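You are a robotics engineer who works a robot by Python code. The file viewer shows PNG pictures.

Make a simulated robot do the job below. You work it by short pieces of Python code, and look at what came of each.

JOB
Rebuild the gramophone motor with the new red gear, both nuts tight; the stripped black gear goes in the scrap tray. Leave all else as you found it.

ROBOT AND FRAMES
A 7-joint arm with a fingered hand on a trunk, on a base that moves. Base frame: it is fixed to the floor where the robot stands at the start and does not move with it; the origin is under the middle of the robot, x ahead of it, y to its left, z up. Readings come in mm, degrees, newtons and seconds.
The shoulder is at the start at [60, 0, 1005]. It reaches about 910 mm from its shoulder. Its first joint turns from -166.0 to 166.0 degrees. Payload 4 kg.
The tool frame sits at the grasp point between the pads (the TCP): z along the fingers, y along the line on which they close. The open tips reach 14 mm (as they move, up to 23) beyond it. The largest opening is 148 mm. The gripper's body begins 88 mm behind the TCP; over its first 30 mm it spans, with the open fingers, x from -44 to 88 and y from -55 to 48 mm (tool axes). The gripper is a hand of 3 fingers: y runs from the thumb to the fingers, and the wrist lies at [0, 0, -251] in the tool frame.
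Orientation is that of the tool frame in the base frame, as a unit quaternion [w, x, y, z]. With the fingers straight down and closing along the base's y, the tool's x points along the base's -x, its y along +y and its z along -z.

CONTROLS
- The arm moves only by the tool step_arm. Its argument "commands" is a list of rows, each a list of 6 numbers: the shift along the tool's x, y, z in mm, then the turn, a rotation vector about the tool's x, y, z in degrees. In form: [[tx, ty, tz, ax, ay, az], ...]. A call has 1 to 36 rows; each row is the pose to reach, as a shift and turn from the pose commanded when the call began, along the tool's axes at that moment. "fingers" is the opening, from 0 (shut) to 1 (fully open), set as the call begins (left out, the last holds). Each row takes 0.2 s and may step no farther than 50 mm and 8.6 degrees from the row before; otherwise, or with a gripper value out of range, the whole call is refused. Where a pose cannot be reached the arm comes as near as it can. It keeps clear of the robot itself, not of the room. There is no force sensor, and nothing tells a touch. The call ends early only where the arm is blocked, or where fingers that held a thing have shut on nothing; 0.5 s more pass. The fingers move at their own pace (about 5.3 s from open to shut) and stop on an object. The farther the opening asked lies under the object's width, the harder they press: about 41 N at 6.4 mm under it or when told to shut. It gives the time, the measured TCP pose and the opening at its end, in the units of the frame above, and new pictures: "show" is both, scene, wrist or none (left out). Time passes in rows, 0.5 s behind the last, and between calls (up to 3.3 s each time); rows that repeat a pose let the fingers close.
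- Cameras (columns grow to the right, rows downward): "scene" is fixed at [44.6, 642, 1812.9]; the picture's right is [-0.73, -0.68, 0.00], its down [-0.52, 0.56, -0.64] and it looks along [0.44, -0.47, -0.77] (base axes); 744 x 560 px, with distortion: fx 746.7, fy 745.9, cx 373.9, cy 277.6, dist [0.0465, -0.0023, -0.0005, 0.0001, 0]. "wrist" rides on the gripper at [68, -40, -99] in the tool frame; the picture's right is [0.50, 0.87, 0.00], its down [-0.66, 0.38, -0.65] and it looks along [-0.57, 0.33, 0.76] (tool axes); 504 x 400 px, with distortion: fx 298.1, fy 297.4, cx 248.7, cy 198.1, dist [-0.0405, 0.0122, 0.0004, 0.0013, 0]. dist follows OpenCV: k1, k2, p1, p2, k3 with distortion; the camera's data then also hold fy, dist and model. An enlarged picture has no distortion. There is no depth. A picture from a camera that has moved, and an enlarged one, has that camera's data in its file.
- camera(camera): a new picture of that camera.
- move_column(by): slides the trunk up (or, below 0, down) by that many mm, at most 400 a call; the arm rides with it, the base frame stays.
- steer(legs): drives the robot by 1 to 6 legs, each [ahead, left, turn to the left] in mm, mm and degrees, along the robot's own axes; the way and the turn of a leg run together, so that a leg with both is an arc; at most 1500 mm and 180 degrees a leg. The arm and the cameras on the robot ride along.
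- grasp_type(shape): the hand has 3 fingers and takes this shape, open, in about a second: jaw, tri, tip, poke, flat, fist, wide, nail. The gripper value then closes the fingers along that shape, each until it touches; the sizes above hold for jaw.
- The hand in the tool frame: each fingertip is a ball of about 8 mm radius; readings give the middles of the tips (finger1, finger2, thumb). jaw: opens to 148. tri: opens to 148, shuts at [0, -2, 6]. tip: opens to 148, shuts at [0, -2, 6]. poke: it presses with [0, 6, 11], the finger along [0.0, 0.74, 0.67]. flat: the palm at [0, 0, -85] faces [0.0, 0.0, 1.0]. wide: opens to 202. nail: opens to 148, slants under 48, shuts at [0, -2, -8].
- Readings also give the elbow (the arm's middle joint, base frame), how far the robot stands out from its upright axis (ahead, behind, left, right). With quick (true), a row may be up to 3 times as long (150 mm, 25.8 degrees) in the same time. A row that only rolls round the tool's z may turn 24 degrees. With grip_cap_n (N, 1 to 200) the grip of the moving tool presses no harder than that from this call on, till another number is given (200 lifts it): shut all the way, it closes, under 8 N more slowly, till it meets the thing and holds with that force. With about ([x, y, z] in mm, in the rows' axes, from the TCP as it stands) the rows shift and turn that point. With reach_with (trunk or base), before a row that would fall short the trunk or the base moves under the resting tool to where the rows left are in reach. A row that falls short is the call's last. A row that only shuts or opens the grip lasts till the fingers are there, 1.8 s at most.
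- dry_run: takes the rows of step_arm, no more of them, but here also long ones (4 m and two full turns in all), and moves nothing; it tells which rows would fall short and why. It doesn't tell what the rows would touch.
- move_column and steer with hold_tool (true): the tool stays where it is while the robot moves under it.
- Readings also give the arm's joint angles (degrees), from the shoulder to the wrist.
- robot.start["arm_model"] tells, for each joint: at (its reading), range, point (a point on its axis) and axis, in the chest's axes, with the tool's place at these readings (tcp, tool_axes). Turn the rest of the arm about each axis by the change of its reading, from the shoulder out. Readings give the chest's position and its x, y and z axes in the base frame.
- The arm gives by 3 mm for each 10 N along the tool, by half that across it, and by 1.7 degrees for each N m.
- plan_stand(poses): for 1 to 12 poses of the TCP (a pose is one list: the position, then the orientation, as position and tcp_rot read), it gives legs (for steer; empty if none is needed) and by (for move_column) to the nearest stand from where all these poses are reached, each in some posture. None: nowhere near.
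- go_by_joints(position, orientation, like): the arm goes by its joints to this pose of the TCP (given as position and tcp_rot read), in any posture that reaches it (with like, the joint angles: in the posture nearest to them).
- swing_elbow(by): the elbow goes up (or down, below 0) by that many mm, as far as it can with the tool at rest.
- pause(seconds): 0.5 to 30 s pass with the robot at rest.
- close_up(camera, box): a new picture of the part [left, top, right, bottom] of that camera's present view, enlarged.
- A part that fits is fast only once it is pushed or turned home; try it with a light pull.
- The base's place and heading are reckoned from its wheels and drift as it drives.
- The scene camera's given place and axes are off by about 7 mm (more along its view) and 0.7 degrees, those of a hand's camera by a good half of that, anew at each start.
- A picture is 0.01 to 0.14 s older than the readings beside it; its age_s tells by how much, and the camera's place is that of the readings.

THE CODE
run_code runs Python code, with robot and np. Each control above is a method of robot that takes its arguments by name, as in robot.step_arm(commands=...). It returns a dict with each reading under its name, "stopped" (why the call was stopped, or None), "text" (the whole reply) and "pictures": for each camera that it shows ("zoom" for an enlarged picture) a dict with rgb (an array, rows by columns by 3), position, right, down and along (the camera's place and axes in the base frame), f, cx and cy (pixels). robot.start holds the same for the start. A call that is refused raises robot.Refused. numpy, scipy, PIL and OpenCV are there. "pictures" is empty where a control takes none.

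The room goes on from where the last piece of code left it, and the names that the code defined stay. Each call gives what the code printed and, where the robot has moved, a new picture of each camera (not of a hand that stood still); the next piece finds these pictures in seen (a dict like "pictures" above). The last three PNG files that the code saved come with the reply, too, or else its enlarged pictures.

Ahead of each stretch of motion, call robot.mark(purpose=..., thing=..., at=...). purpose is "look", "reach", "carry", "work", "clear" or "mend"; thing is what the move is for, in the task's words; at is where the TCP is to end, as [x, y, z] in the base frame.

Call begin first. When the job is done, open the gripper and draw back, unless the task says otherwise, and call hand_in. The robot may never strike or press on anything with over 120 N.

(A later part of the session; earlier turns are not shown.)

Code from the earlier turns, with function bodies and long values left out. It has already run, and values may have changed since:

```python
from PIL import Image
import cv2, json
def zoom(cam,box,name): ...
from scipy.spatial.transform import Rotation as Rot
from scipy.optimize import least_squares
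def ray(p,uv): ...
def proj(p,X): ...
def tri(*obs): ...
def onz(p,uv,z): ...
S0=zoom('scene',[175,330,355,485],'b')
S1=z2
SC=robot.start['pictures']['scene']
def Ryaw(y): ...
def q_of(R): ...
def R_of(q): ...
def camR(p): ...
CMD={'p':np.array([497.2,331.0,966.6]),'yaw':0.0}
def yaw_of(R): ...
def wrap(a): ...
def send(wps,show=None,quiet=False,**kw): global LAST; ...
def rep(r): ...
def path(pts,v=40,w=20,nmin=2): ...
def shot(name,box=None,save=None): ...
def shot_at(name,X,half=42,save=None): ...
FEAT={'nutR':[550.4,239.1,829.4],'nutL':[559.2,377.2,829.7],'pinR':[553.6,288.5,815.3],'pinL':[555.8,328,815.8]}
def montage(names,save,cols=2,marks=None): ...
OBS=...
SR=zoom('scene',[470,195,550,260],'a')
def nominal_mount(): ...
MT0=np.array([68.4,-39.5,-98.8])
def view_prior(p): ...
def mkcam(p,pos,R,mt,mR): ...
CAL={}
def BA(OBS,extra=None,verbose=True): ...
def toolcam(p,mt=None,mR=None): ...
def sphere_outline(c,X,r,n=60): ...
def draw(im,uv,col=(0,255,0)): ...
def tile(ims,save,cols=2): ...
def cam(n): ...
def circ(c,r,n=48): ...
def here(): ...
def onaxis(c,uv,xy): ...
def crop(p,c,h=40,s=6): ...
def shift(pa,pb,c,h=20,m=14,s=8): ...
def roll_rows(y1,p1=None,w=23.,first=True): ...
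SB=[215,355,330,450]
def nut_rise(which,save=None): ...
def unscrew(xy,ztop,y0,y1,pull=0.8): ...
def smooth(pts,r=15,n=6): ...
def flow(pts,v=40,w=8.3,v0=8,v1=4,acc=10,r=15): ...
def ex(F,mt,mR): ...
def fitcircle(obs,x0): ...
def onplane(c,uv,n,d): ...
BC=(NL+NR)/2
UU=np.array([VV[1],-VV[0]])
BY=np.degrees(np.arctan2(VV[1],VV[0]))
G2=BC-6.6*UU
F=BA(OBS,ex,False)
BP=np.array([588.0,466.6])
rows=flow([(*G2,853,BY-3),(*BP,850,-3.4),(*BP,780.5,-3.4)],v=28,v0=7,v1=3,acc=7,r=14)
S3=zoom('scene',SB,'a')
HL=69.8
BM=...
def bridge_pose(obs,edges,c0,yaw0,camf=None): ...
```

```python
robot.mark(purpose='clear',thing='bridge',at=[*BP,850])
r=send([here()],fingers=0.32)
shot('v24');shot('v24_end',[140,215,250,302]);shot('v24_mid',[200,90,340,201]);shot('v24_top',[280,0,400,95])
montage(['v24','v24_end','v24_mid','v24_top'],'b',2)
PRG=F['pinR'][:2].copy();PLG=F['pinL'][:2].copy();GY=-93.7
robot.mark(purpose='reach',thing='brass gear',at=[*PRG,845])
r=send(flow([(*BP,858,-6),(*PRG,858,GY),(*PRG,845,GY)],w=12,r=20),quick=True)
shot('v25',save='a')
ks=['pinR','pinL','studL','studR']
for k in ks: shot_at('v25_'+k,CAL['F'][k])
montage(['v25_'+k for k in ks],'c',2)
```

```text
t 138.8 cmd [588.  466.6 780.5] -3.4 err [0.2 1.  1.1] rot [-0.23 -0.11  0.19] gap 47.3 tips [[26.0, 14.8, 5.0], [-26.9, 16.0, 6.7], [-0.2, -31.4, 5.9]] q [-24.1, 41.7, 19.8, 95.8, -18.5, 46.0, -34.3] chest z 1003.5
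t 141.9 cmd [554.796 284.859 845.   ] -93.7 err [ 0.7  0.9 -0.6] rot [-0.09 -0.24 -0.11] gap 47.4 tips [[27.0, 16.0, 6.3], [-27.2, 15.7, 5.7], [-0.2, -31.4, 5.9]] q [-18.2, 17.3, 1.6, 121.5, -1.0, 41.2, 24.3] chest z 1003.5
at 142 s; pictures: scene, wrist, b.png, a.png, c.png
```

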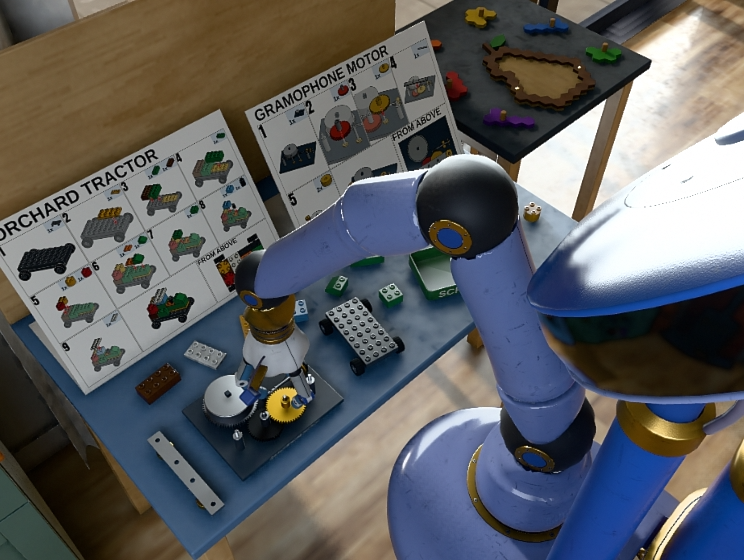

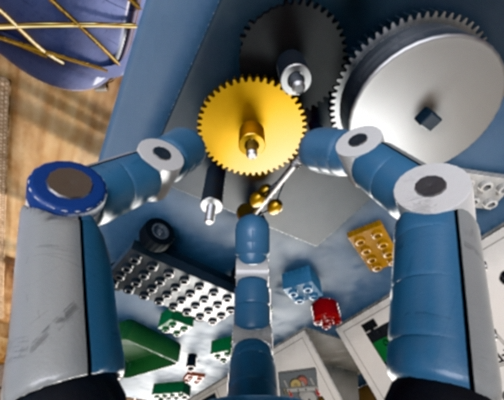

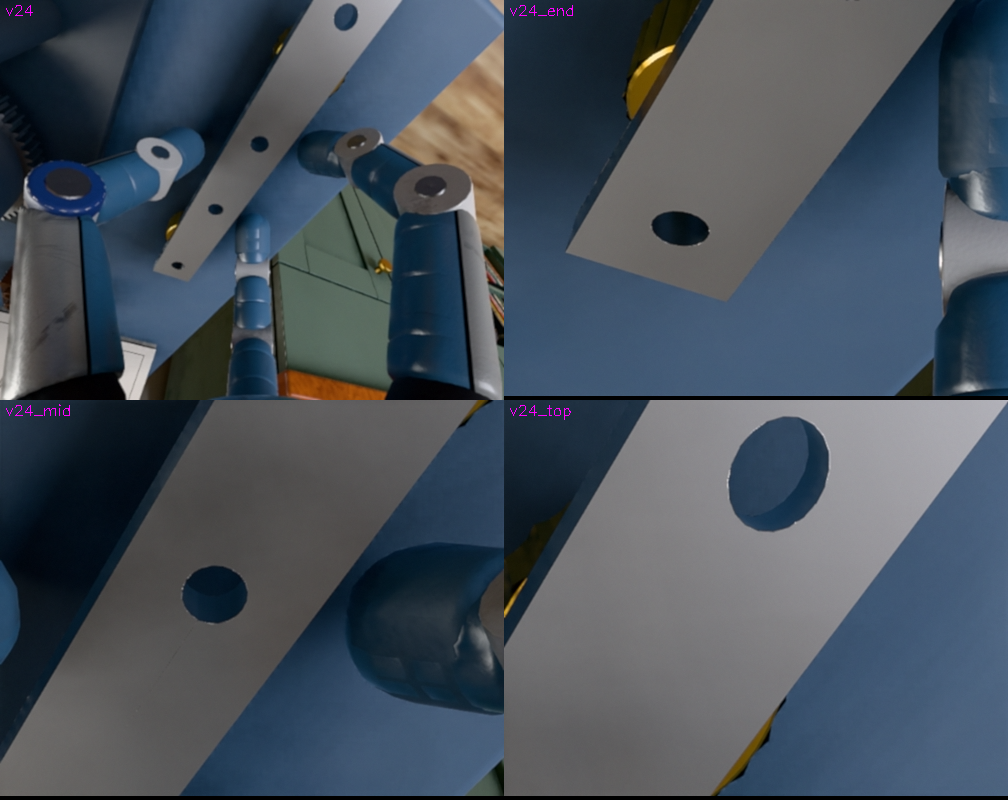

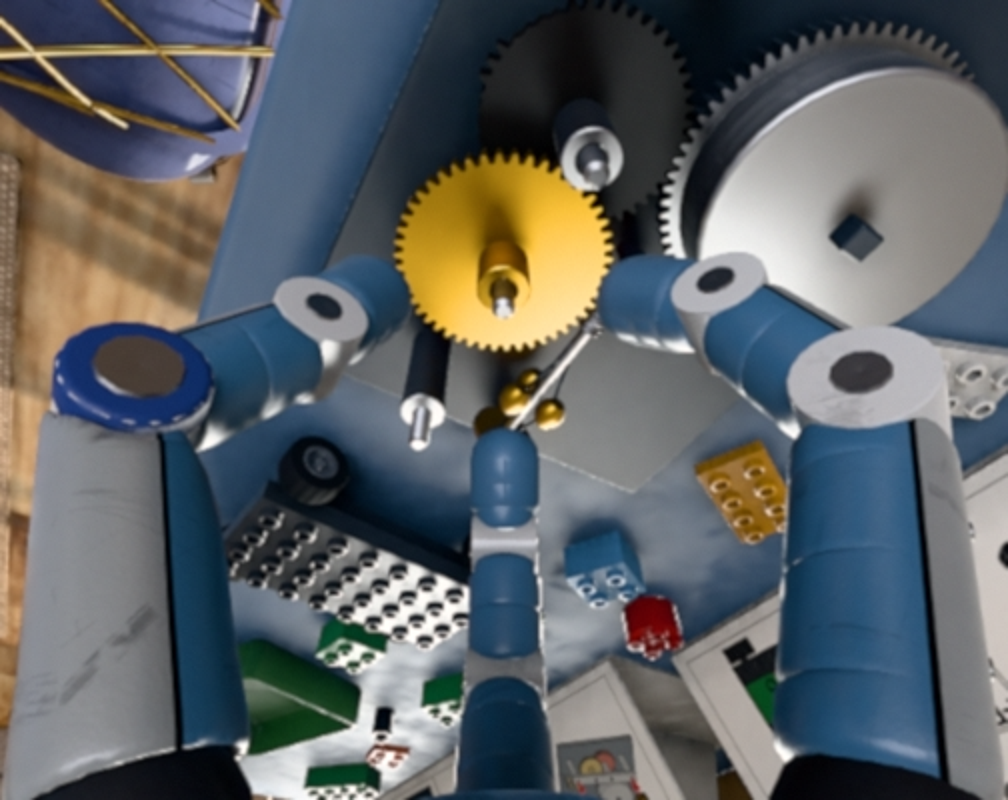

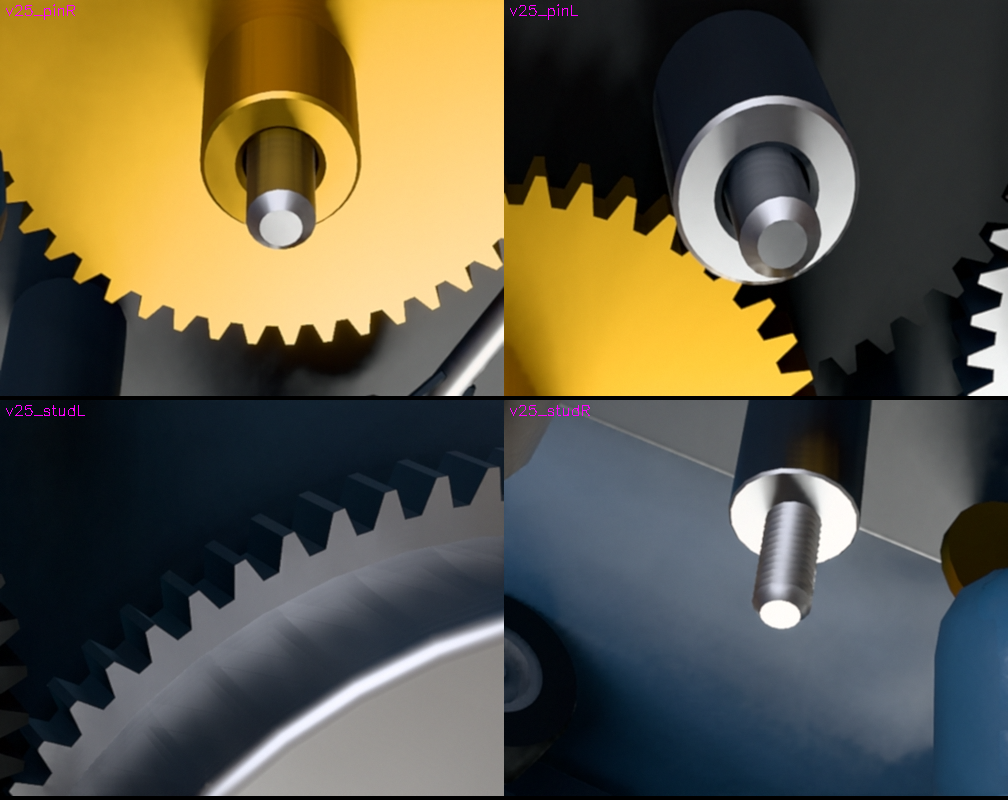

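```python
OBS.update({'v25_pinR':{'pinR':(280.7,229)},'v25_pinL':{'pinL':(277.7,244.3)},'v25_studR':{'studR':(276,214.5)},'v25':{'cBR':(316,245.5)}})
F=BA(OBS,ex,False)
for k in ks: print(k,F[k])
PRG=F['pinR'][:2].copy();PLG=F['pinL'][:2].copy()
c=cam('v25_pinR');T=onaxis(c,(280.5,163.5),PRG);print('brass hub top',T,np.linalg.norm(onz(c,(200,162),T[2])-onz(c,(361,162),T[2])),'bore chamfer',np.linalg.norm(onz(c,(235,164),T[2])-onz(c,(326,164),T[2])))
c=cam('v25_pinL');T=onaxis(c,(262.5,194),PLG);print('black hub top',T)
c=cam('v25_studR');print('pillar top',onaxis(c,(291,116),F['studR'][:2]))
# scene camera pose
sobs=[(S3,'pinR',(443,244)),(S3,'pinL',(318.5,338)),(S3,'studR',(590,121)),(S3,'studL',(156.5,450)),(S1,'nutL',(152,436)),(S1,'nutR',(589,106)),(S0,'cFR',(657,251)),(S0,'cFL',(293,543)),(S0,'cBR',(431,36)),(S0,'cBL',(69,292))]
def scam(p,x=None):
    x=CAL['sx'] if x is None else x;q=dict(p);R=Rot.from_rotvec(x[3:],degrees=True);q['position']=p['position']+x[:3]
    for k in('right','down','along'): q[k]=R.apply(np.array(p[k]))
    return q
s=least_squares(lambda x:np.r_[np.concatenate([(proj(scam(p,x),F[k])-uv)/(2 if k[0]=='c' else 0.8) for p,k,uv in sobs]),x[:3]/12,x[3:]/0.7],np.zeros(6));CAL['sx']=s.x;print(s.x,s.fun)
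shot('v25_brass',[180,68,324,182]);shot('v25_black',[215,0,375,127])
def ortho(c,xy,z,half=36,s=7):
    g=(np.arange(int(2*half*s))-half*s+0.5)/s;A,B=np.meshgrid(g,g)
    X=np.c_[xy[0]-B.ravel(),xy[1]-A.ravel(),np.full(A.size,z)];uv=proj(c,X).astype(np.float32)
    return cv2.remap(c['rgb'],uv[:,0].reshape(A.shape),uv[:,1].reshape(A.shape),cv2.INTER_CUBIC)
def rings(im,rs,s=7):
    im=im.copy()
    for r_ in rs: cv2.circle(im,(im.shape[1]//2,im.shape[0]//2),int(round(r_*s)),(0,255,0),1)
    return im
def gam(im,g=0.5): return (255*(im/255.)**g).astype(np.uint8)
Image.fromarray(np.vstack([np.hstack([rings(ortho(c,PRG,790),[7,30]) for c in (cam('v25_brass'),scam(S3))]),np.hstack([rings(gam(ortho(c,PLG,783)),[7,28]) for c in (cam('v25_black'),scam(S3))])])).save('a.png')
```

```text
pinR [554.853 284.786 815.836]
pinL [557.337 324.785 815.802]
studL [560.534 374.504 820.814]
studR [551.658 234.975 820.824]
brass hub top [554.916 284.818 805.28 ] 14.40124326344829 bore chamfer 8.146810986092214
black hub top [557.396 324.856 805.672]
pillar top [551.712 234.991 806.239]
[  2.071 -12.726  -9.728  -0.191  -0.13   -0.03 ] [-0.46   0.266  0.461  0.643  0.626 -0.366 -0.22  -0.368  0.309 -0.086 -0.34  -0.051 -0.275  0.171 -0.985 -0.316 -0.895 -0.26   0.592  0.245  0.173 -1.061
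 -0.811 -0.273 -0.186 -0.043]
at 142 s; pictures: a.png
```

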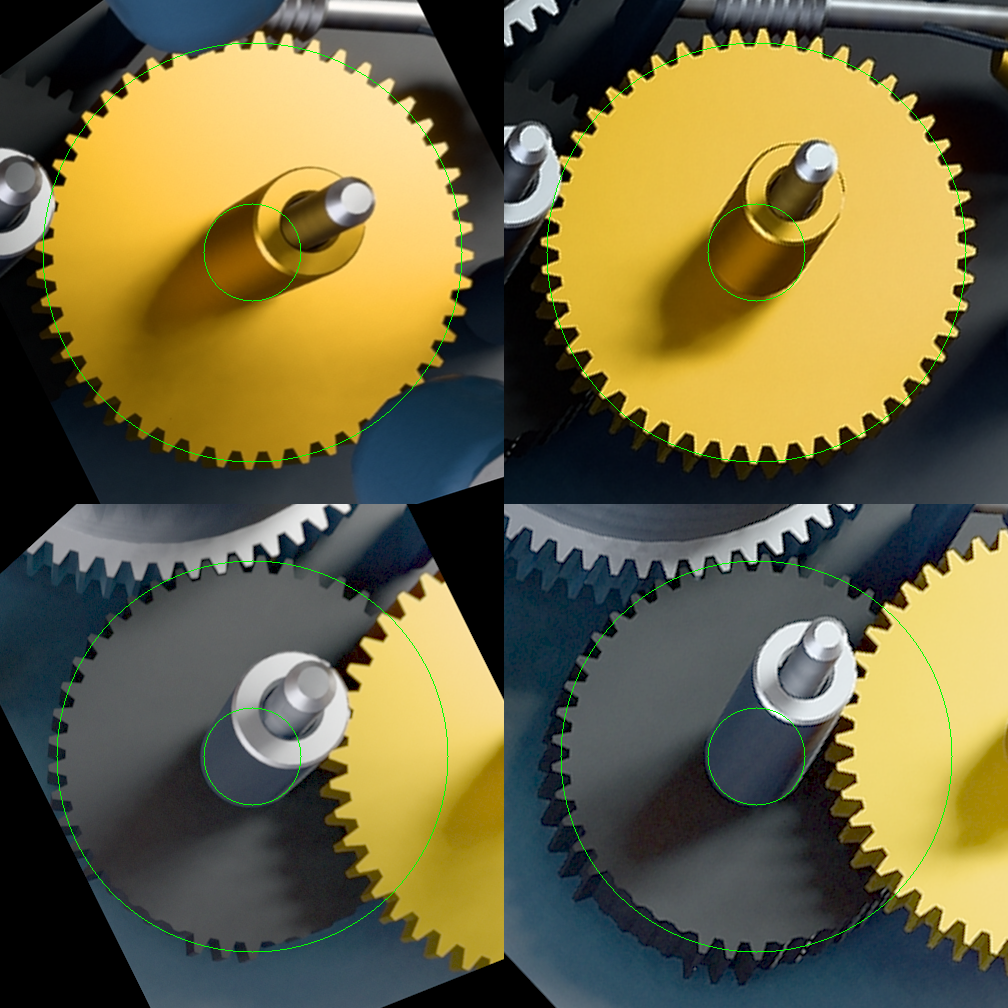

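```python
GB=[172,95,332,222]
robot.mark(purpose='reach',thing='brass gear',at=[*PRG,806])
r=send(flow([(*PRG,806,GY)],v=13),fingers=0.155)
shot('v26');shot('v26_g',GB)
r=send([here()],fingers=0.0,grip_cap_n=12)
shot('v27');shot('v27_g',GB)
robot.mark(purpose='carry',thing='brass gear',at=[*PRG,860])
r=send([(*PRG,z,GY) for z in (808,812,818,826,835,844,852,858,860)])
shot('v28');shot('v28_g',GB)
montage(['v26_g','v27_g','v28_g'],'b',3)
S4=zoom('scene',[215,335,330,430],'a')
```

```text
t 143.4 cmd [554.853 284.786 806.   ] -93.7 err [-0.8  2.4  0.7] rot [-0.17 -0.16  0.14] gap 26.3 tips [[14.5, 8.0, 4.4], [-14.7, 7.9, 4.2], [-0.4, -19.2, 4.7]] q [-18.4, 22.1, 1.5, 123.1, -1.4, 34.7, 24.5] chest z 1003.5
t 143.9 cmd [554.853 284.786 806.   ] -93.7 err [-0.5  2.4  0.3] rot [-0.17 -0.16  0.14] gap 22.4 tips [[11.2, 6.6, 2.7], [-10.6, 6.1, 3.2], [-0.8, -13.2, 3.4]] q [-18.4, 22.2, 1.5, 123.1, -1.4, 34.6, 24.5] chest z 1003.5
t 146.0 cmd [554.853 284.786 860.   ] -93.7 err [-1.5  1.5  1. ] rot [-0.09 -0.24  0.14] gap 21.1 tips [[11.2, 6.6, 2.7], [-10.6, 6.1, 3.2], [-0.8, -13.2, 3.4]] q [-18.1, 15.3, 1.7, 120.7, -1.0, 43.8, 24.1] chest z 1003.5
at 146 s; pictures: scene, wrist, b.png, a.png
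```

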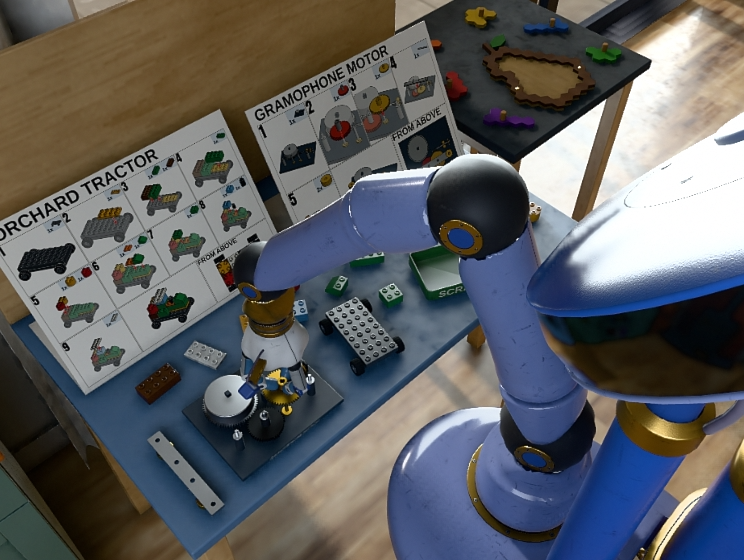

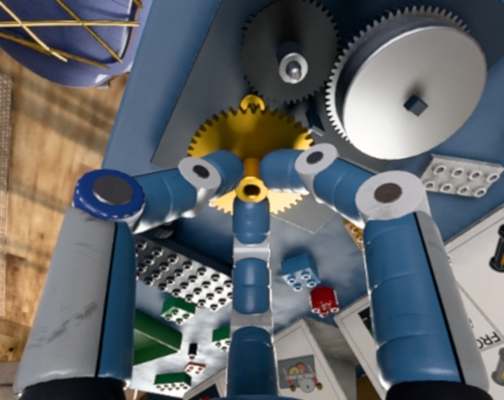

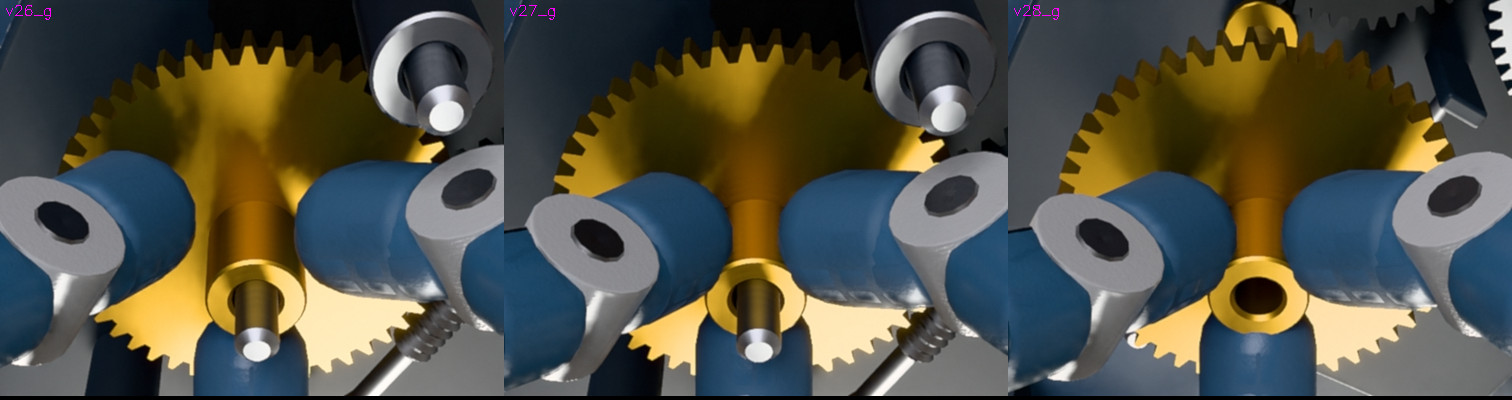

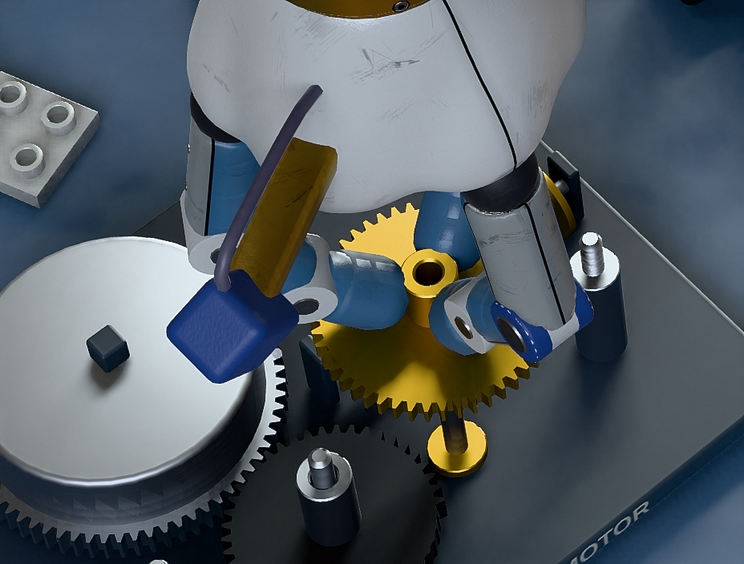

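```python
print('washer top',onaxis(scam(S4),(456.5,446.5),PRG),onaxis(cam('v28_g'),(253,37),PRG))
PB=np.array([636.,241.])
robot.mark(purpose='carry',thing='brass gear',at=[*PB,803.6])
r=send(flow([(*PB,860,GY),(*PB,803.6,GY)],v=26,v1=3,acc=8,r=14))
shot('v29');shot('v29_g',GB)
montage(['v28_g','v29_g'],'b',2)
S5=zoom('scene',[215,355,330,450],'a')
```

```text
washer top [554.939 284.913 773.666] [555.127 284.931 771.213]
t 148.2 cmd [636.  241.  803.6] -93.7 err [0.7 1.  0.2] rot [-0.17 -0.16  0.14] gap 19.8 tips [[11.4, 7.9, 3.2], [-11.1, 7.2, 3.3], [-0.8, -13.2, 3.4]] q [-10.8, 30.7, -0.2, 108.3, -0.2, 40.9, 14.4] chest z 1003.5
at 148 s; pictures: scene, wrist, b.png, a.png
```

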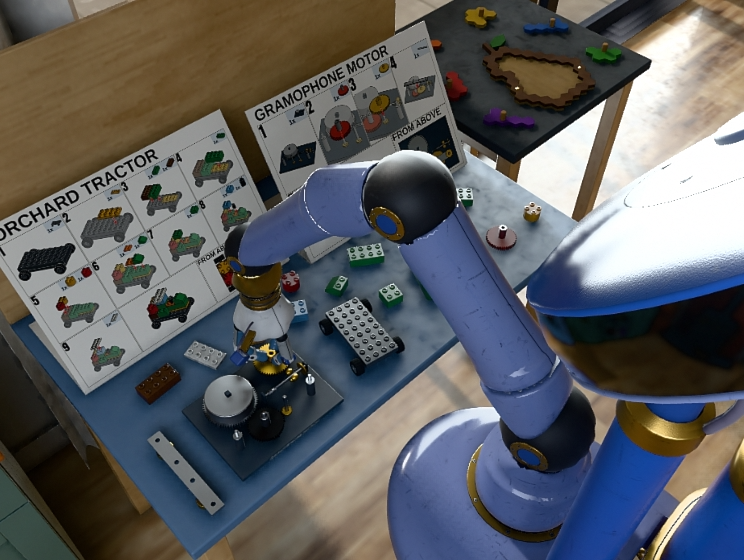

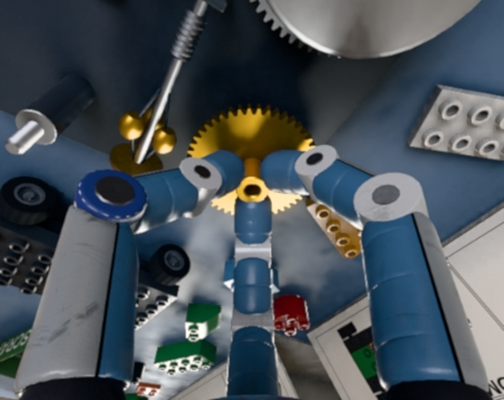

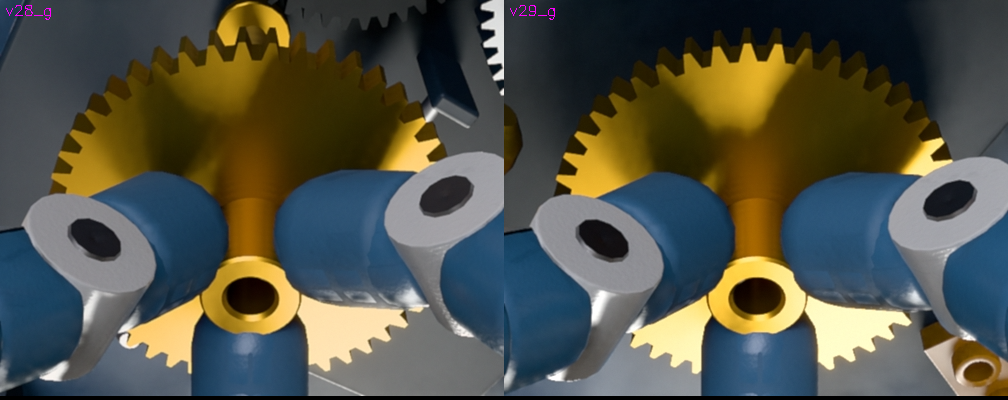

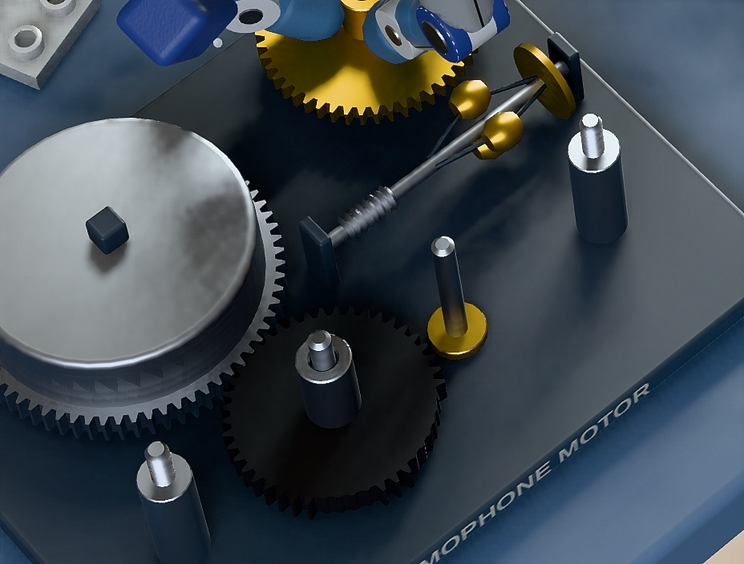

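```python
robot.mark(purpose='clear',thing='brass gear',at=[*PB,840])
r=send([(*PB,803.2,GY)],fingers=0.17)
shot('v30');shot('v30_g',GB)
robot.mark(purpose='reach',thing='stripped black gear',at=[*PLG,804])
r=send(flow([(*PB,843,GY),(*PLG,845,GY),(*PLG,804,GY)],v=28,v1=4,acc=9,r=12))
shot('v31');shot('v31_g',GB)
montage(['v29_g','v30_g','v31','v31_g'],'b',2)
S6=zoom('scene',[215,335,330,430],'a')
```

```text
t 149.0 cmd [636.  241.  803.2] -93.7 err [0.8 1.1 0.3] rot [-0.17 -0.16  0.14] gap 23.4 tips [[11.8, 7.8, 3.5], [-13.1, 8.1, 3.5], [-0.3, -14.4, 3.8]] q [-10.8, 30.7, -0.2, 108.3, -0.2, 40.8, 14.4] chest z 1003.5
t 151.2 cmd [557.337 324.785 804.   ] -93.7 err [1.4 1.6 0.3] rot [ 0.08 -0.08  0.05] gap 25.1 tips [[16.5, 10.1, 6.4], [-17.3, 9.6, 6.0], [-0.4, -19.4, 4.8]] q [-23.1, 24.6, 2.0, 119.2, -1.4, 36.2, 29.8] chest z 1003.5
at 151 s; pictures: scene, wrist, b.png, a.png
```

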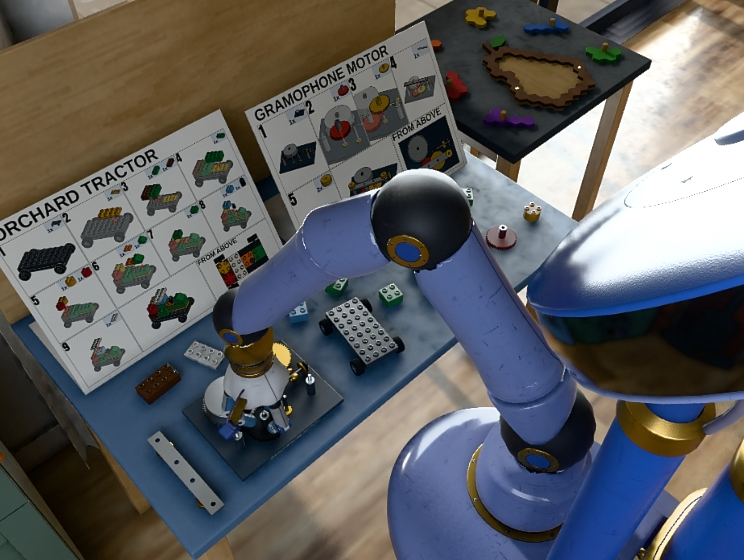

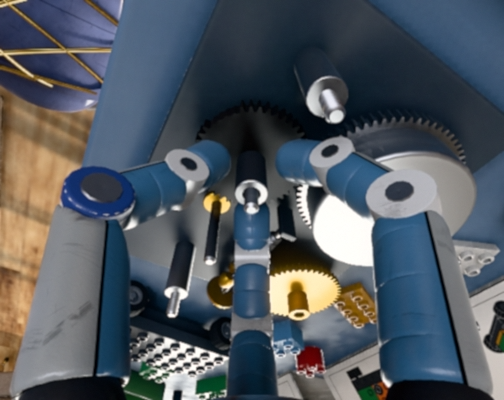

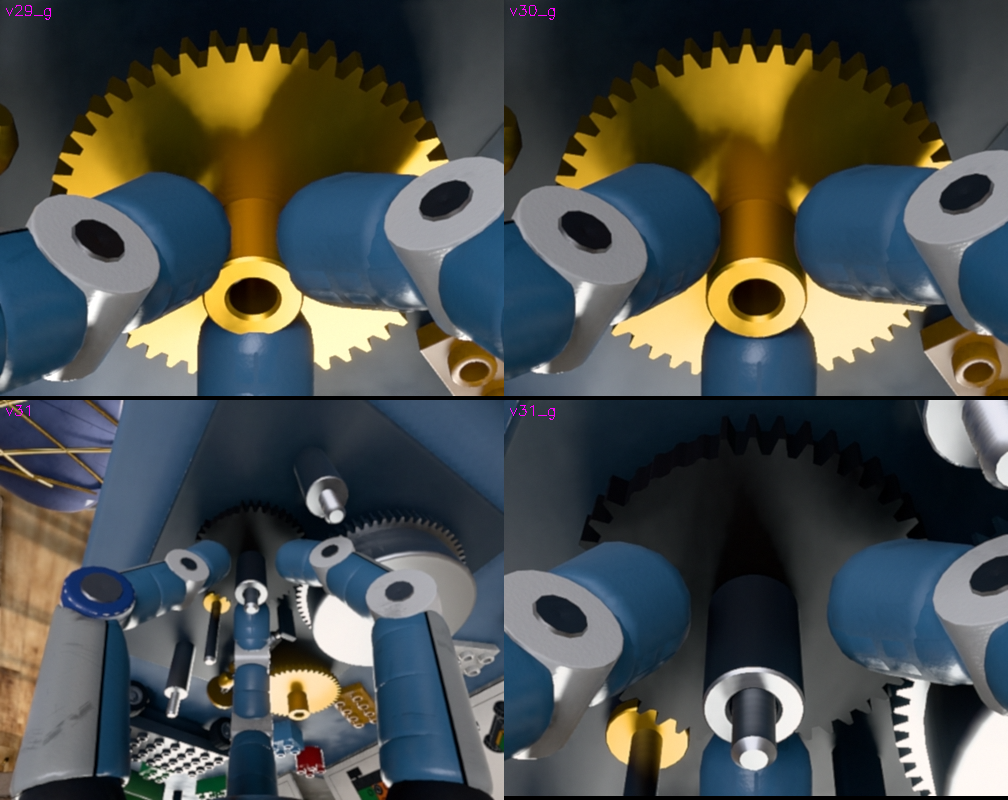

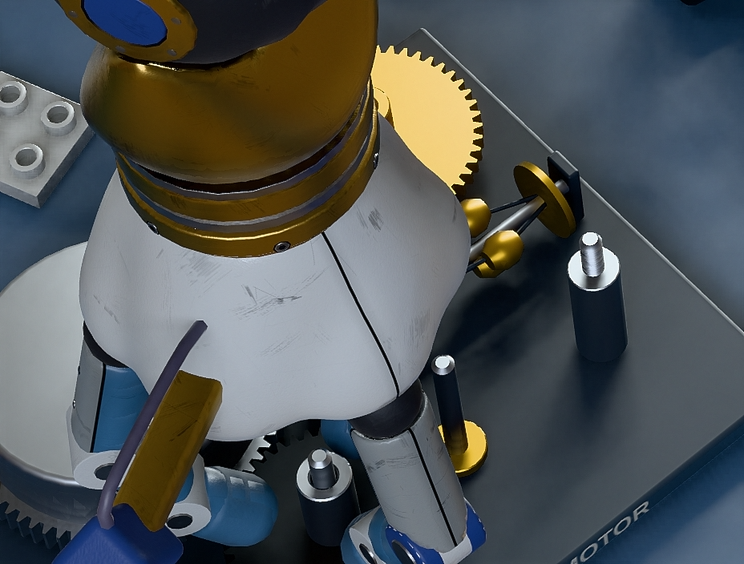

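```python
print(tri((scam(SC),(428,292)),(cam('v2_red'),(300,50))),tri((scam(SC),(488,273)),(cam('v2_red'),(113,174))),tri((scam(SC),(467,239)),(cam('v2_red'),(352,245))))
cs=np.array([onz(scam(SC),uv,790) for uv in [(409,252),(467,238),(489,274),(428,292)]]);print(cs,cs.mean(0))
print('red hub top',tri((scam(SR),(312.5,283)),(cam('v2_red'),(240.5,320))),onz(scam(SR),(312.5,283),793.6))
OBS['v31_g']={'pinL':(251,360)};OBS['v26_g']={'pinR':(256.5,351),'pinL':(447,117)}
for k in ['studL','studR','pinR']: shot_at('v31_'+k,CAL['F'][k])
shot_at('v31_brass',[*PB,795],half=50)
montage(['v31_studL','v31_studR','v31_pinR','v31_brass'],'a')
```

```text
(array([541.754, -39.2  , 788.323]), [0.38, 0.38]) (array([ 490.892, -146.465,  785.75 ]), [1.74, 1.74]) (array([ 572.392, -187.494,  785.936]), [0.11, 0.11])
[[ 627.235  -86.11   790.   ]
 [ 571.766 -186.171  790.   ]
 [ 488.1   -143.742  790.   ]
 [ 540.526  -37.873  790.   ]] [ 556.907 -113.474  790.   ]
red hub top (array([ 538.562, -252.678,  790.885]), [0.08, 0.08]) [ 537.331 -250.363  793.6  ]
at 151 s; pictures: a.png
```

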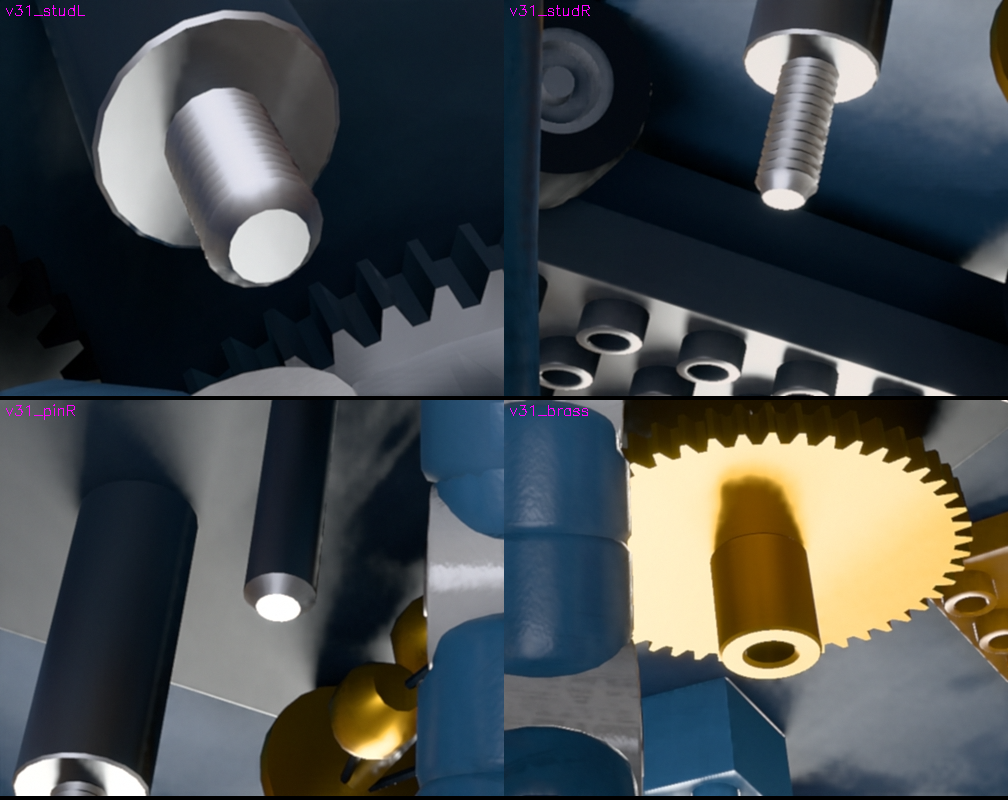

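```python
OBS.update({'v31_studL':{'studL':(269.5,246)},'v31_studR':{'studR':(279,199)},'v31_pinR':{'pinR':(278,207.5)},'v31_brass':{'brassP':(265.5,253.5)},'v30_g':{'brassP':(252.5,299.5)}});FEAT['brassP']=[*PB,803.5]
TR=np.array([558.,-115.])
robot.mark(purpose='carry',thing='stripped black gear',at=[*TR,795.5])
r=send([here()],fingers=0.0,grip_cap_n=12)
shot('v32_g',GB)
up=[(*PLG,z,GY) for z in (806,810,816,824,833,843,853)]
save=dict(CMD);CMD['p']=np.array(up[-1][:3]);rest=flow([(*PLG,875,GY),(*TR,865,GY),(*TR,795.5,GY)],v=46,v0=12,v1=3,acc=10,r=20);CMD.update(save)
print(len(up+rest));r=send(up+rest)
shot('v33');shot('v33_g',GB)
montage(['v32_g','v33_g'],'b',2)
S7=zoom('scene',SB,'a')
```

```text
t 152.6 cmd [557.337 324.785 804.   ] -93.7 err [1.1 1.6 0.5] rot [ 0.08 -0.08  0.05] gap 9.1 tips [[11.2, 5.9, 5.0], [-10.3, 5.9, 6.2], [0.0, -12.5, 6.3]] q [-23.1, 24.6, 2.0, 119.2, -1.4, 36.2, 29.8] chest z 1003.5
24
t 157.8 cmd [ 558.  -115.   795.5] -93.7 err [0.7 0.5 1.2] rot [ 0.08 -0.08  0.05] gap 9.1 tips [[11.2, 5.9, 5.0], [-11.0, 6.6, 6.0], [0.8, -12.4, 4.7]] q [28.2, 33.0, -11.8, 106.7, 9.8, 41.3, -41.9] chest z 1003.5
at 158 s; pictures: scene, wrist, b.png, a.png
```

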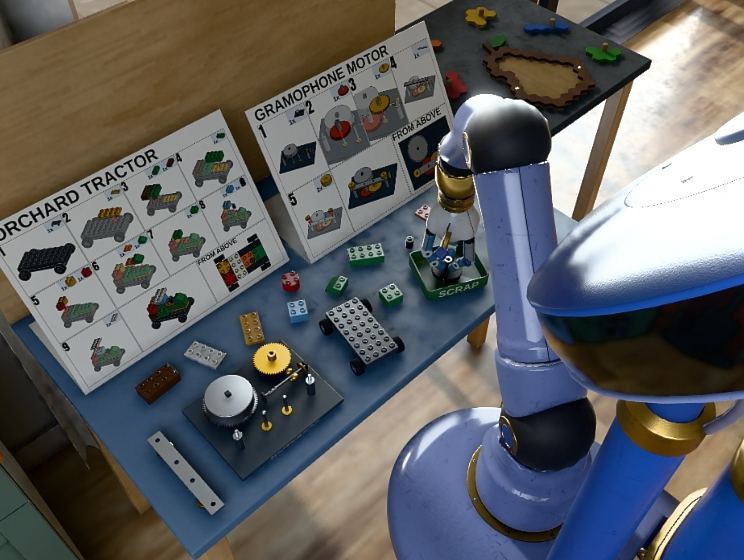

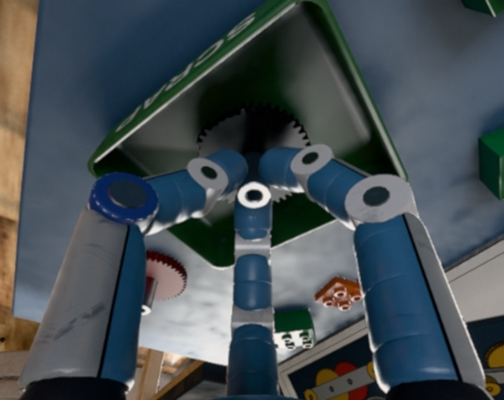

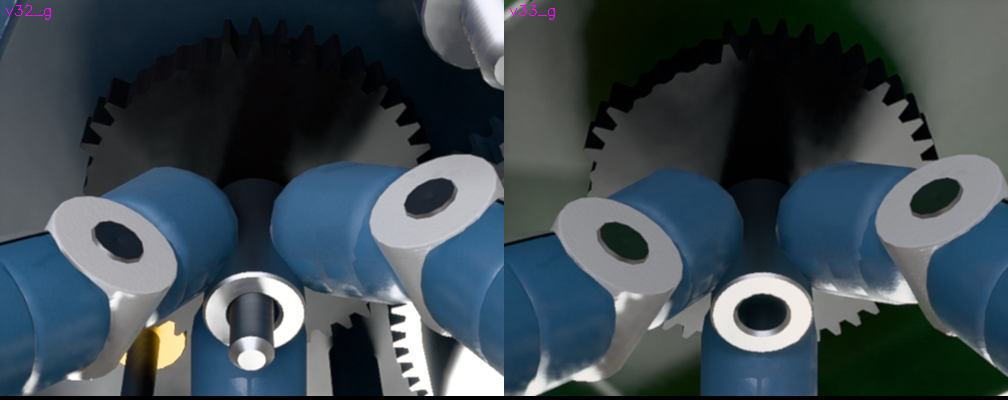

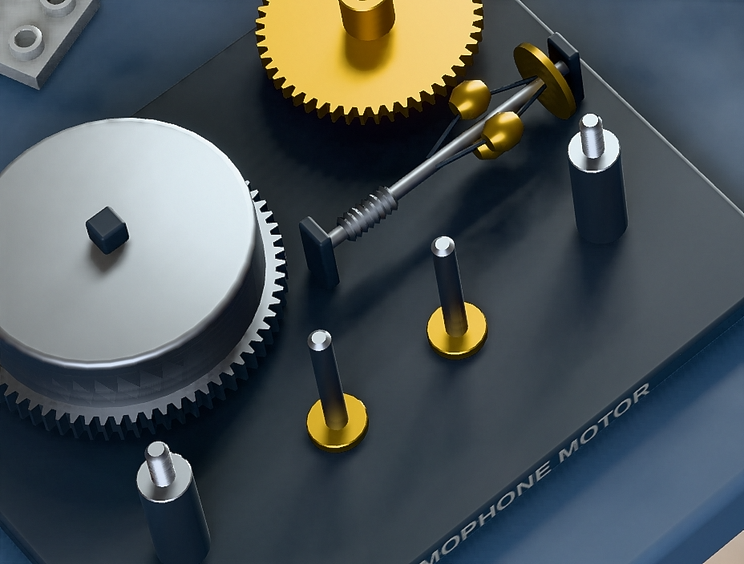

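```python
robot.mark(purpose='clear',thing='stripped black gear',at=[*TR,835])
r=send([(*TR,794.7,GY),(*TR,794.7,GY)],fingers=0.19)
shot('v34');shot('v34_g',GB);shot('v34_red',[110,245,204,320])
RG=np.array([538.,-251.5])
robot.mark(purpose='reach',thing='new red gear',at=[*RG,822])
r=send(flow([(*TR,836,GY),(*RG,836,GY),(*RG,820,GY)],v=32,v1=5,acc=10,r=14))
shot('v35');shot('v35_red',[162,60,342,203]);shot_at('v35_hub',[*RG,793.6])
montage(['v34_g','v34_red','v35_red','v35_hub'],'b',2)
```

```text
t 159.2 cmd [ 558.  -115.   794.7] -93.7 err [0.4 0.8 0.8] rot [ 0.08 -0.08  0.05] gap 28.7 tips [[18.4, 11.0, 5.8], [-19.0, 10.1, 5.3], [-0.1, -21.9, 6.1]] q [28.3, 33.2, -11.8, 106.7, 9.8, 41.1, -41.9] chest z 1003.5
t 161.5 cmd [ 538.  -251.5  820. ] -93.7 err [ 1.1 -0.1  0.8] rot [ 0.16 -0.01  0.05] gap 28.8 tips [[18.4, 11.0, 5.8], [-19.0, 10.1, 5.3], [-0.1, -21.9, 6.1]] q [42.3, 41.8, -12.4, 85.1, 10.2, 54.3, -54.0] chest z 1003.5
at 162 s; pictures: scene, wrist, b.png
```

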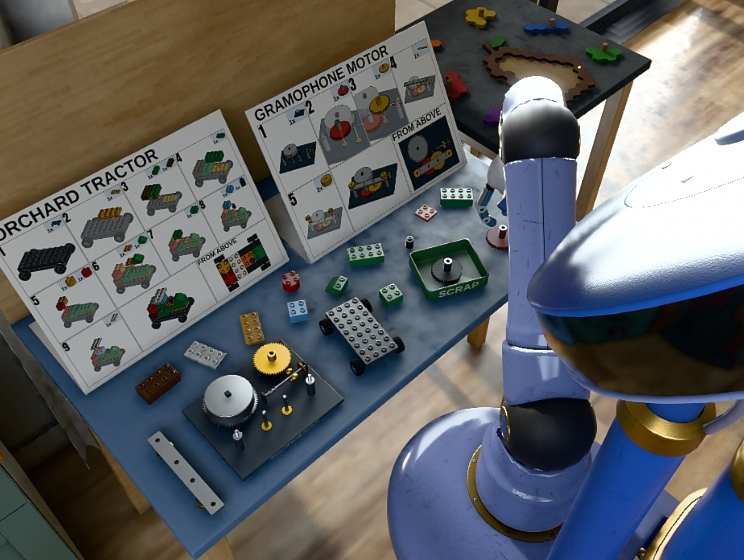

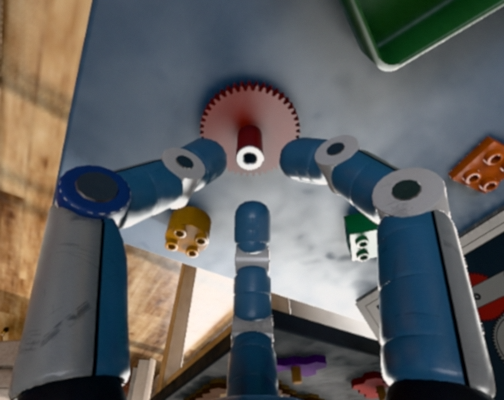

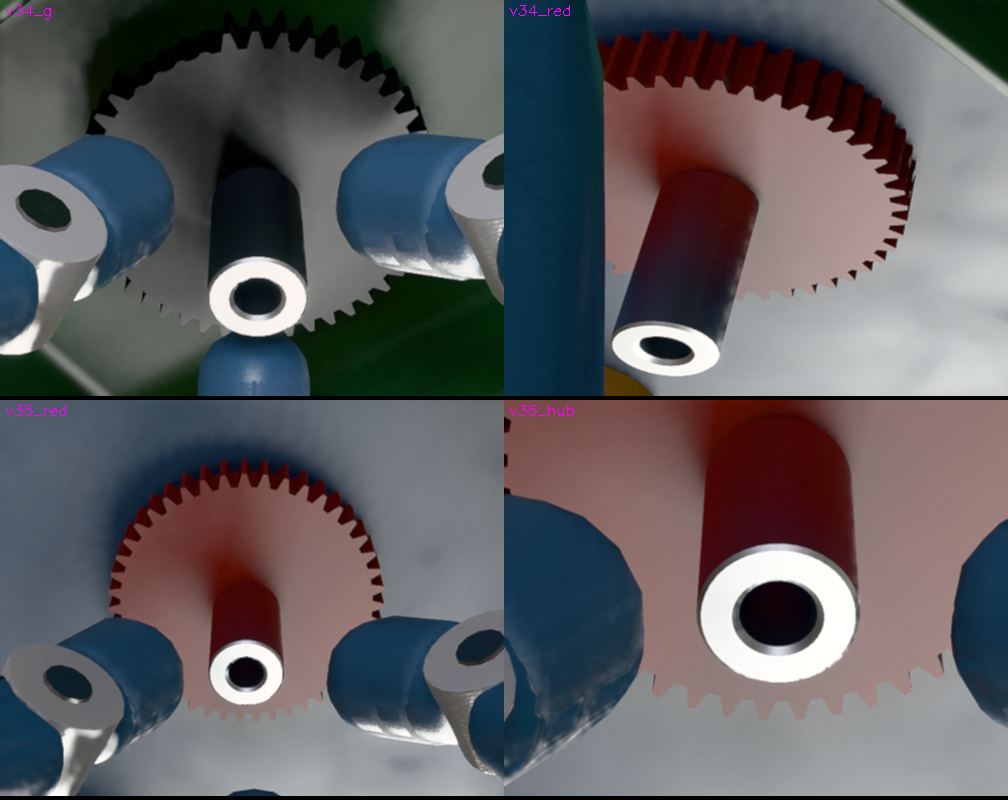

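```python
OBS.update({'v34_red':{'red':(162,351)},'v35_hub':{'red':(274,218)}});FEAT['red']=[*RG,793.6]
F=BA(OBS,ex,False)
for k in ks+['red','brassP']: print(k,F[k])
print(CAL['mt']-MT0,CAL['off'])
PRG=F['pinR'][:2].copy();PLG=F['pinL'][:2].copy();RG=F['red'][:2].copy()
SD=robot.close_up(camera='scene',box=[190,360,290,436])['pictures']['zoom']
DC=np.array([626.2,338.8])
Image.fromarray(np.hstack([rings(gam(ortho(c,DC,782.2,50,6),0.7),[43.75],6) for c in (scam(SD),cam('v28'),cam('v18'))])).save('a.png')
Image.fromarray(np.hstack([rings(ortho(cam('v35_red'),RG,F['red'][2]-23.5),[28.75]),rings(ortho(scam(SR),RG,F['red'][2]-23.5),[28.75])])).save('b.png')
```

```text
pinR [554.755 284.815 815.774]
pinL [557.275 324.796 815.777]
studL [560.429 374.554 820.725]
studR [551.567 234.984 820.747]
red [ 538.6   -254.421  789.662]
brassP [635.294 241.858 803.538]
[ 2.649 -2.923 -0.281] [0.085 0.5   0.338]
at 162 s; pictures: a.png, b.png
```

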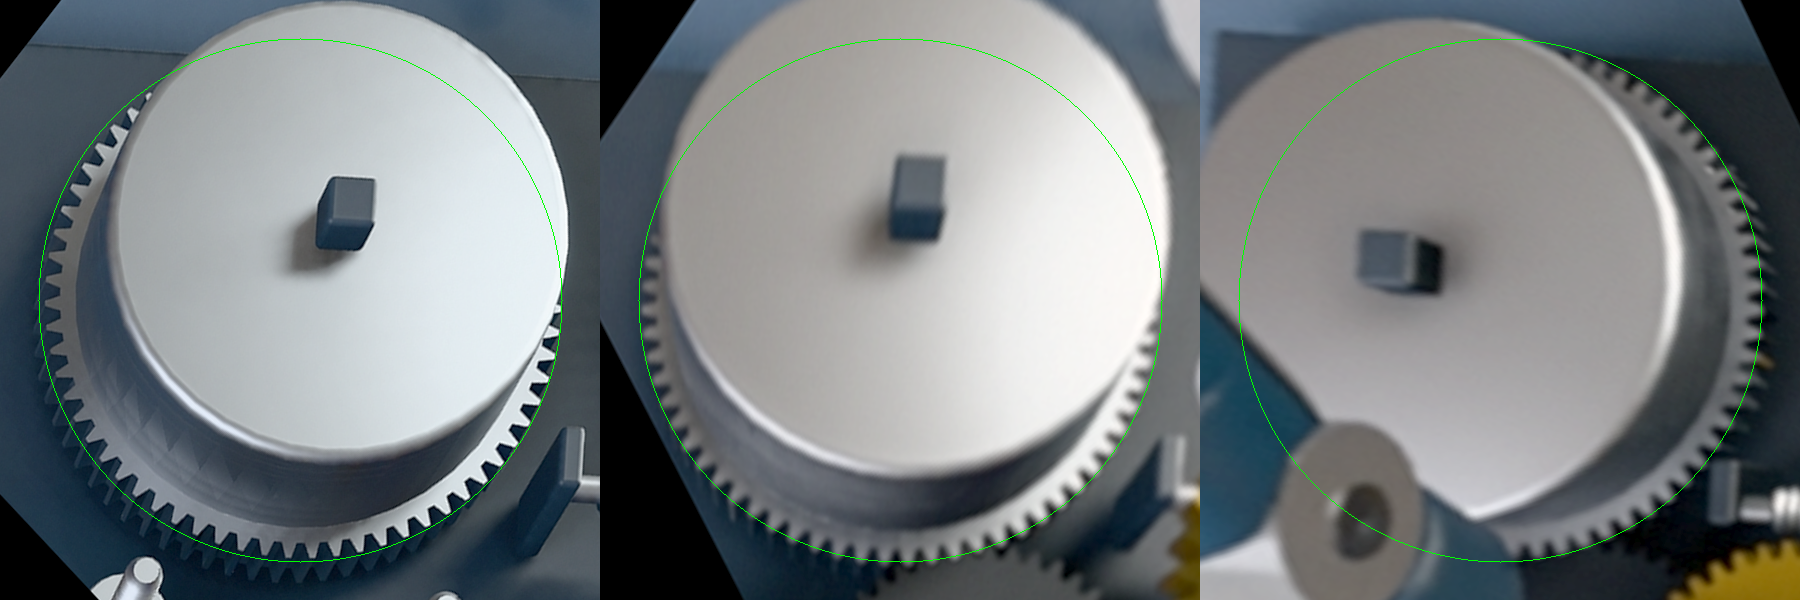

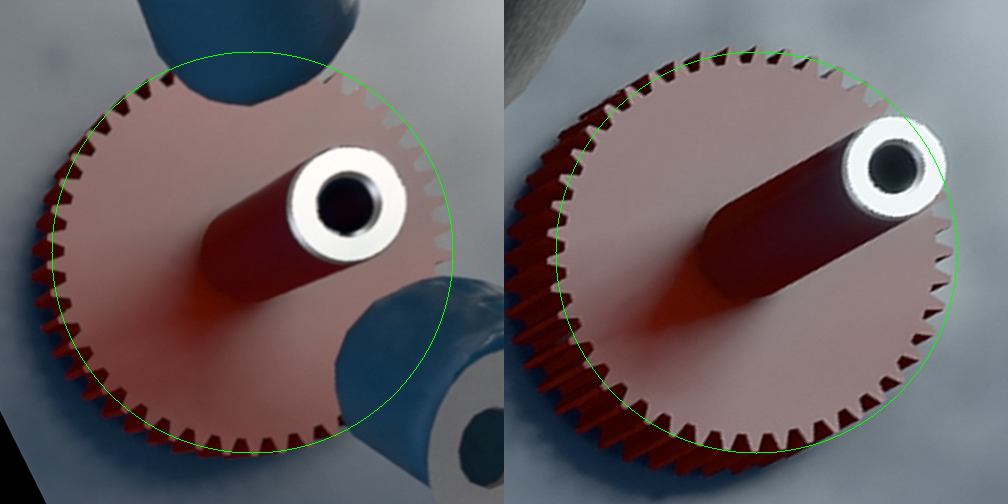

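```python
from scipy.ndimage import gaussian_filter, map_coordinates
from scipy.optimize import minimize
def gear_model(N,hub,m=1.25,wt=0.5,wr=1.3,dep=2.6):
    ra=m*(N+2)/2;rf=ra-dep;P=[];T=[]
    for k in range(N):
        a=2*np.pi*k/N
        pl=lambda r,d:np.array([r*np.cos(a+d),r*np.sin(a+d),0])
        poly=[pl(rf,-wr/rf),pl(ra,-wt/ra),pl(ra,wt/ra),pl(rf,wr/rf),pl(rf,2*np.pi/N-wr/rf)]
        for i,ts_ in enumerate([(0.25,0.5,0.75),(0.35,0.65),(0.25,0.5,0.75),(0.35,0.65)]):
            d=poly[i+1]-poly[i]
            for t in ts_: P.append(poly[i]+t*d);T.append(d/np.linalg.norm(d))
    return np.array(P),np.array(T)
def grads(c,s,g=0.6):
    key=('g',s)
    if key not in c:
        I=255*(c['rgb']/255.)**g
        c[key]=[(gaussian_filter(I[...,k],s,order=(0,1)),gaussian_filter(I[...,k],s,order=(1,0))) for k in range(3)]
    return c[key]
def escore(c,P,T,s):
    uv=proj(c,P);t=proj(c,P+0.1*T)-uv;t/=np.linalg.norm(t,axis=1)[:,None];co=[uv[:,1],uv[:,0]]
    e=sum((map_coordinates(gx,co,order=1)*t[:,1]-map_coordinates(gy,co,order=1)*t[:,0])**2 for gx,gy in grads(c,s))
    return np.mean(np.sqrt(np.sqrt(e)+1))
def gear_fit(cams,N,c0,hub=None,hubobs=(),tilt=False,fixz=False,ph0=None):
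    """x: centre of the toothed top face, phase (deg of a tooth tip from +x), tilt"""
    P,T=gear_model(N,hub)
    def pose(x): return np.array([x[0],x[1],c0[2] if fixz else x[2]]),Rot.from_rotvec([x[4],x[5],0] if tilt else [0,0,0],degrees=True)*Rot.from_euler('z',x[3],degrees=True)
    def cost(x,s):
        p,R=pose(x);v=-np.mean([escore(c,p+R.apply(P),R.apply(T),s) for c in cams])
        for c,uv in hubobs: v+=0.01*np.sum((proj(c,p+R.apply([0,0,hub]))-np.array(uv))**2)
        return v
    phs=np.arange(0,360/N,0.4) if ph0 is None else [ph0]
    x=min((np.r_[c0,ph,0,0] for ph in phs),key=lambda x:cost(x,2))
    for s in (2,1,1):
        x=minimize(cost,x,args=(s,),method='Nelder-Mead',options=dict(initial_simplex=np.vstack([x,x+np.eye(6)*0.25*s]),xatol=0.01,fatol=1e-5,maxfev=1200)).x
    p,R=pose(x);print('N',N,'centre',p,'phase',round(x[3]%(360/N),2),'tilt',x[4:] if tilt else '-','score',round(-cost(x,1),3))
    ims=[]
    for c in cams:
        im=c['rgb'].copy()
        for u,v in proj(c,p+R.apply(P)):
            if 0<=u<im.shape[1]-1 and 0<=v<im.shape[0]-1: im[int(round(v)),int(round(u))]=(0,255,0)
        ims.append(im)
    return p,R,x[3]%(360/N),ims
gb=gear_fit([cam('v25_brass')],48,[*PRG,790.5]);gear_fit([scam(S3)],48,[*PRG,790.5],fixz=True)
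gk=gear_fit([cam('v25_black')],44,[*PLG,782.3]);gear_fit([scam(S3)],44,[*PLG,782.3],fixz=True)
gr=gear_fit([cam('v35_red')],44,[538.0,-253.2,768.2]);gear_fit([cam('v35_red'),cam('v34_red')],44,[538.0,-253.5,767.7])
for p in (SD,S3,S1): gd=gear_fit([scam(p)],68,[*DC,782.3],fixz=True)
tile([gb[3][0],gk[3][0],gr[3][0]],'a',3)
```

```text
N 48 centre [554.817 284.743 790.492] phase 6.2 tilt - score 7.325
N 48 centre [555.387 284.634 790.5  ] phase 6.25 tilt - score 9.457
N 44 centre [558.074 325.061 781.245] phase 4.26 tilt - score 3.013
N 44 centre [558.109 325.109 782.3  ] phase 4.2 tilt - score 3.593
N 44 centre [ 538.316 -253.886  765.392] phase 2.86 tilt - score 4.085
N 44 centre [ 538.372 -253.711  765.664] phase 3.33 tilt - score 3.952
N 68 centre [626.94  338.275 782.3  ] phase 2.03 tilt - score 4.648
N 68 centre [626.909 338.447 782.3  ] phase 2.16 tilt - score 4.389
N 68 centre [626.991 338.418 782.3  ] phase 2.07 tilt - score 3.467
at 162 s; pictures: a.png
```

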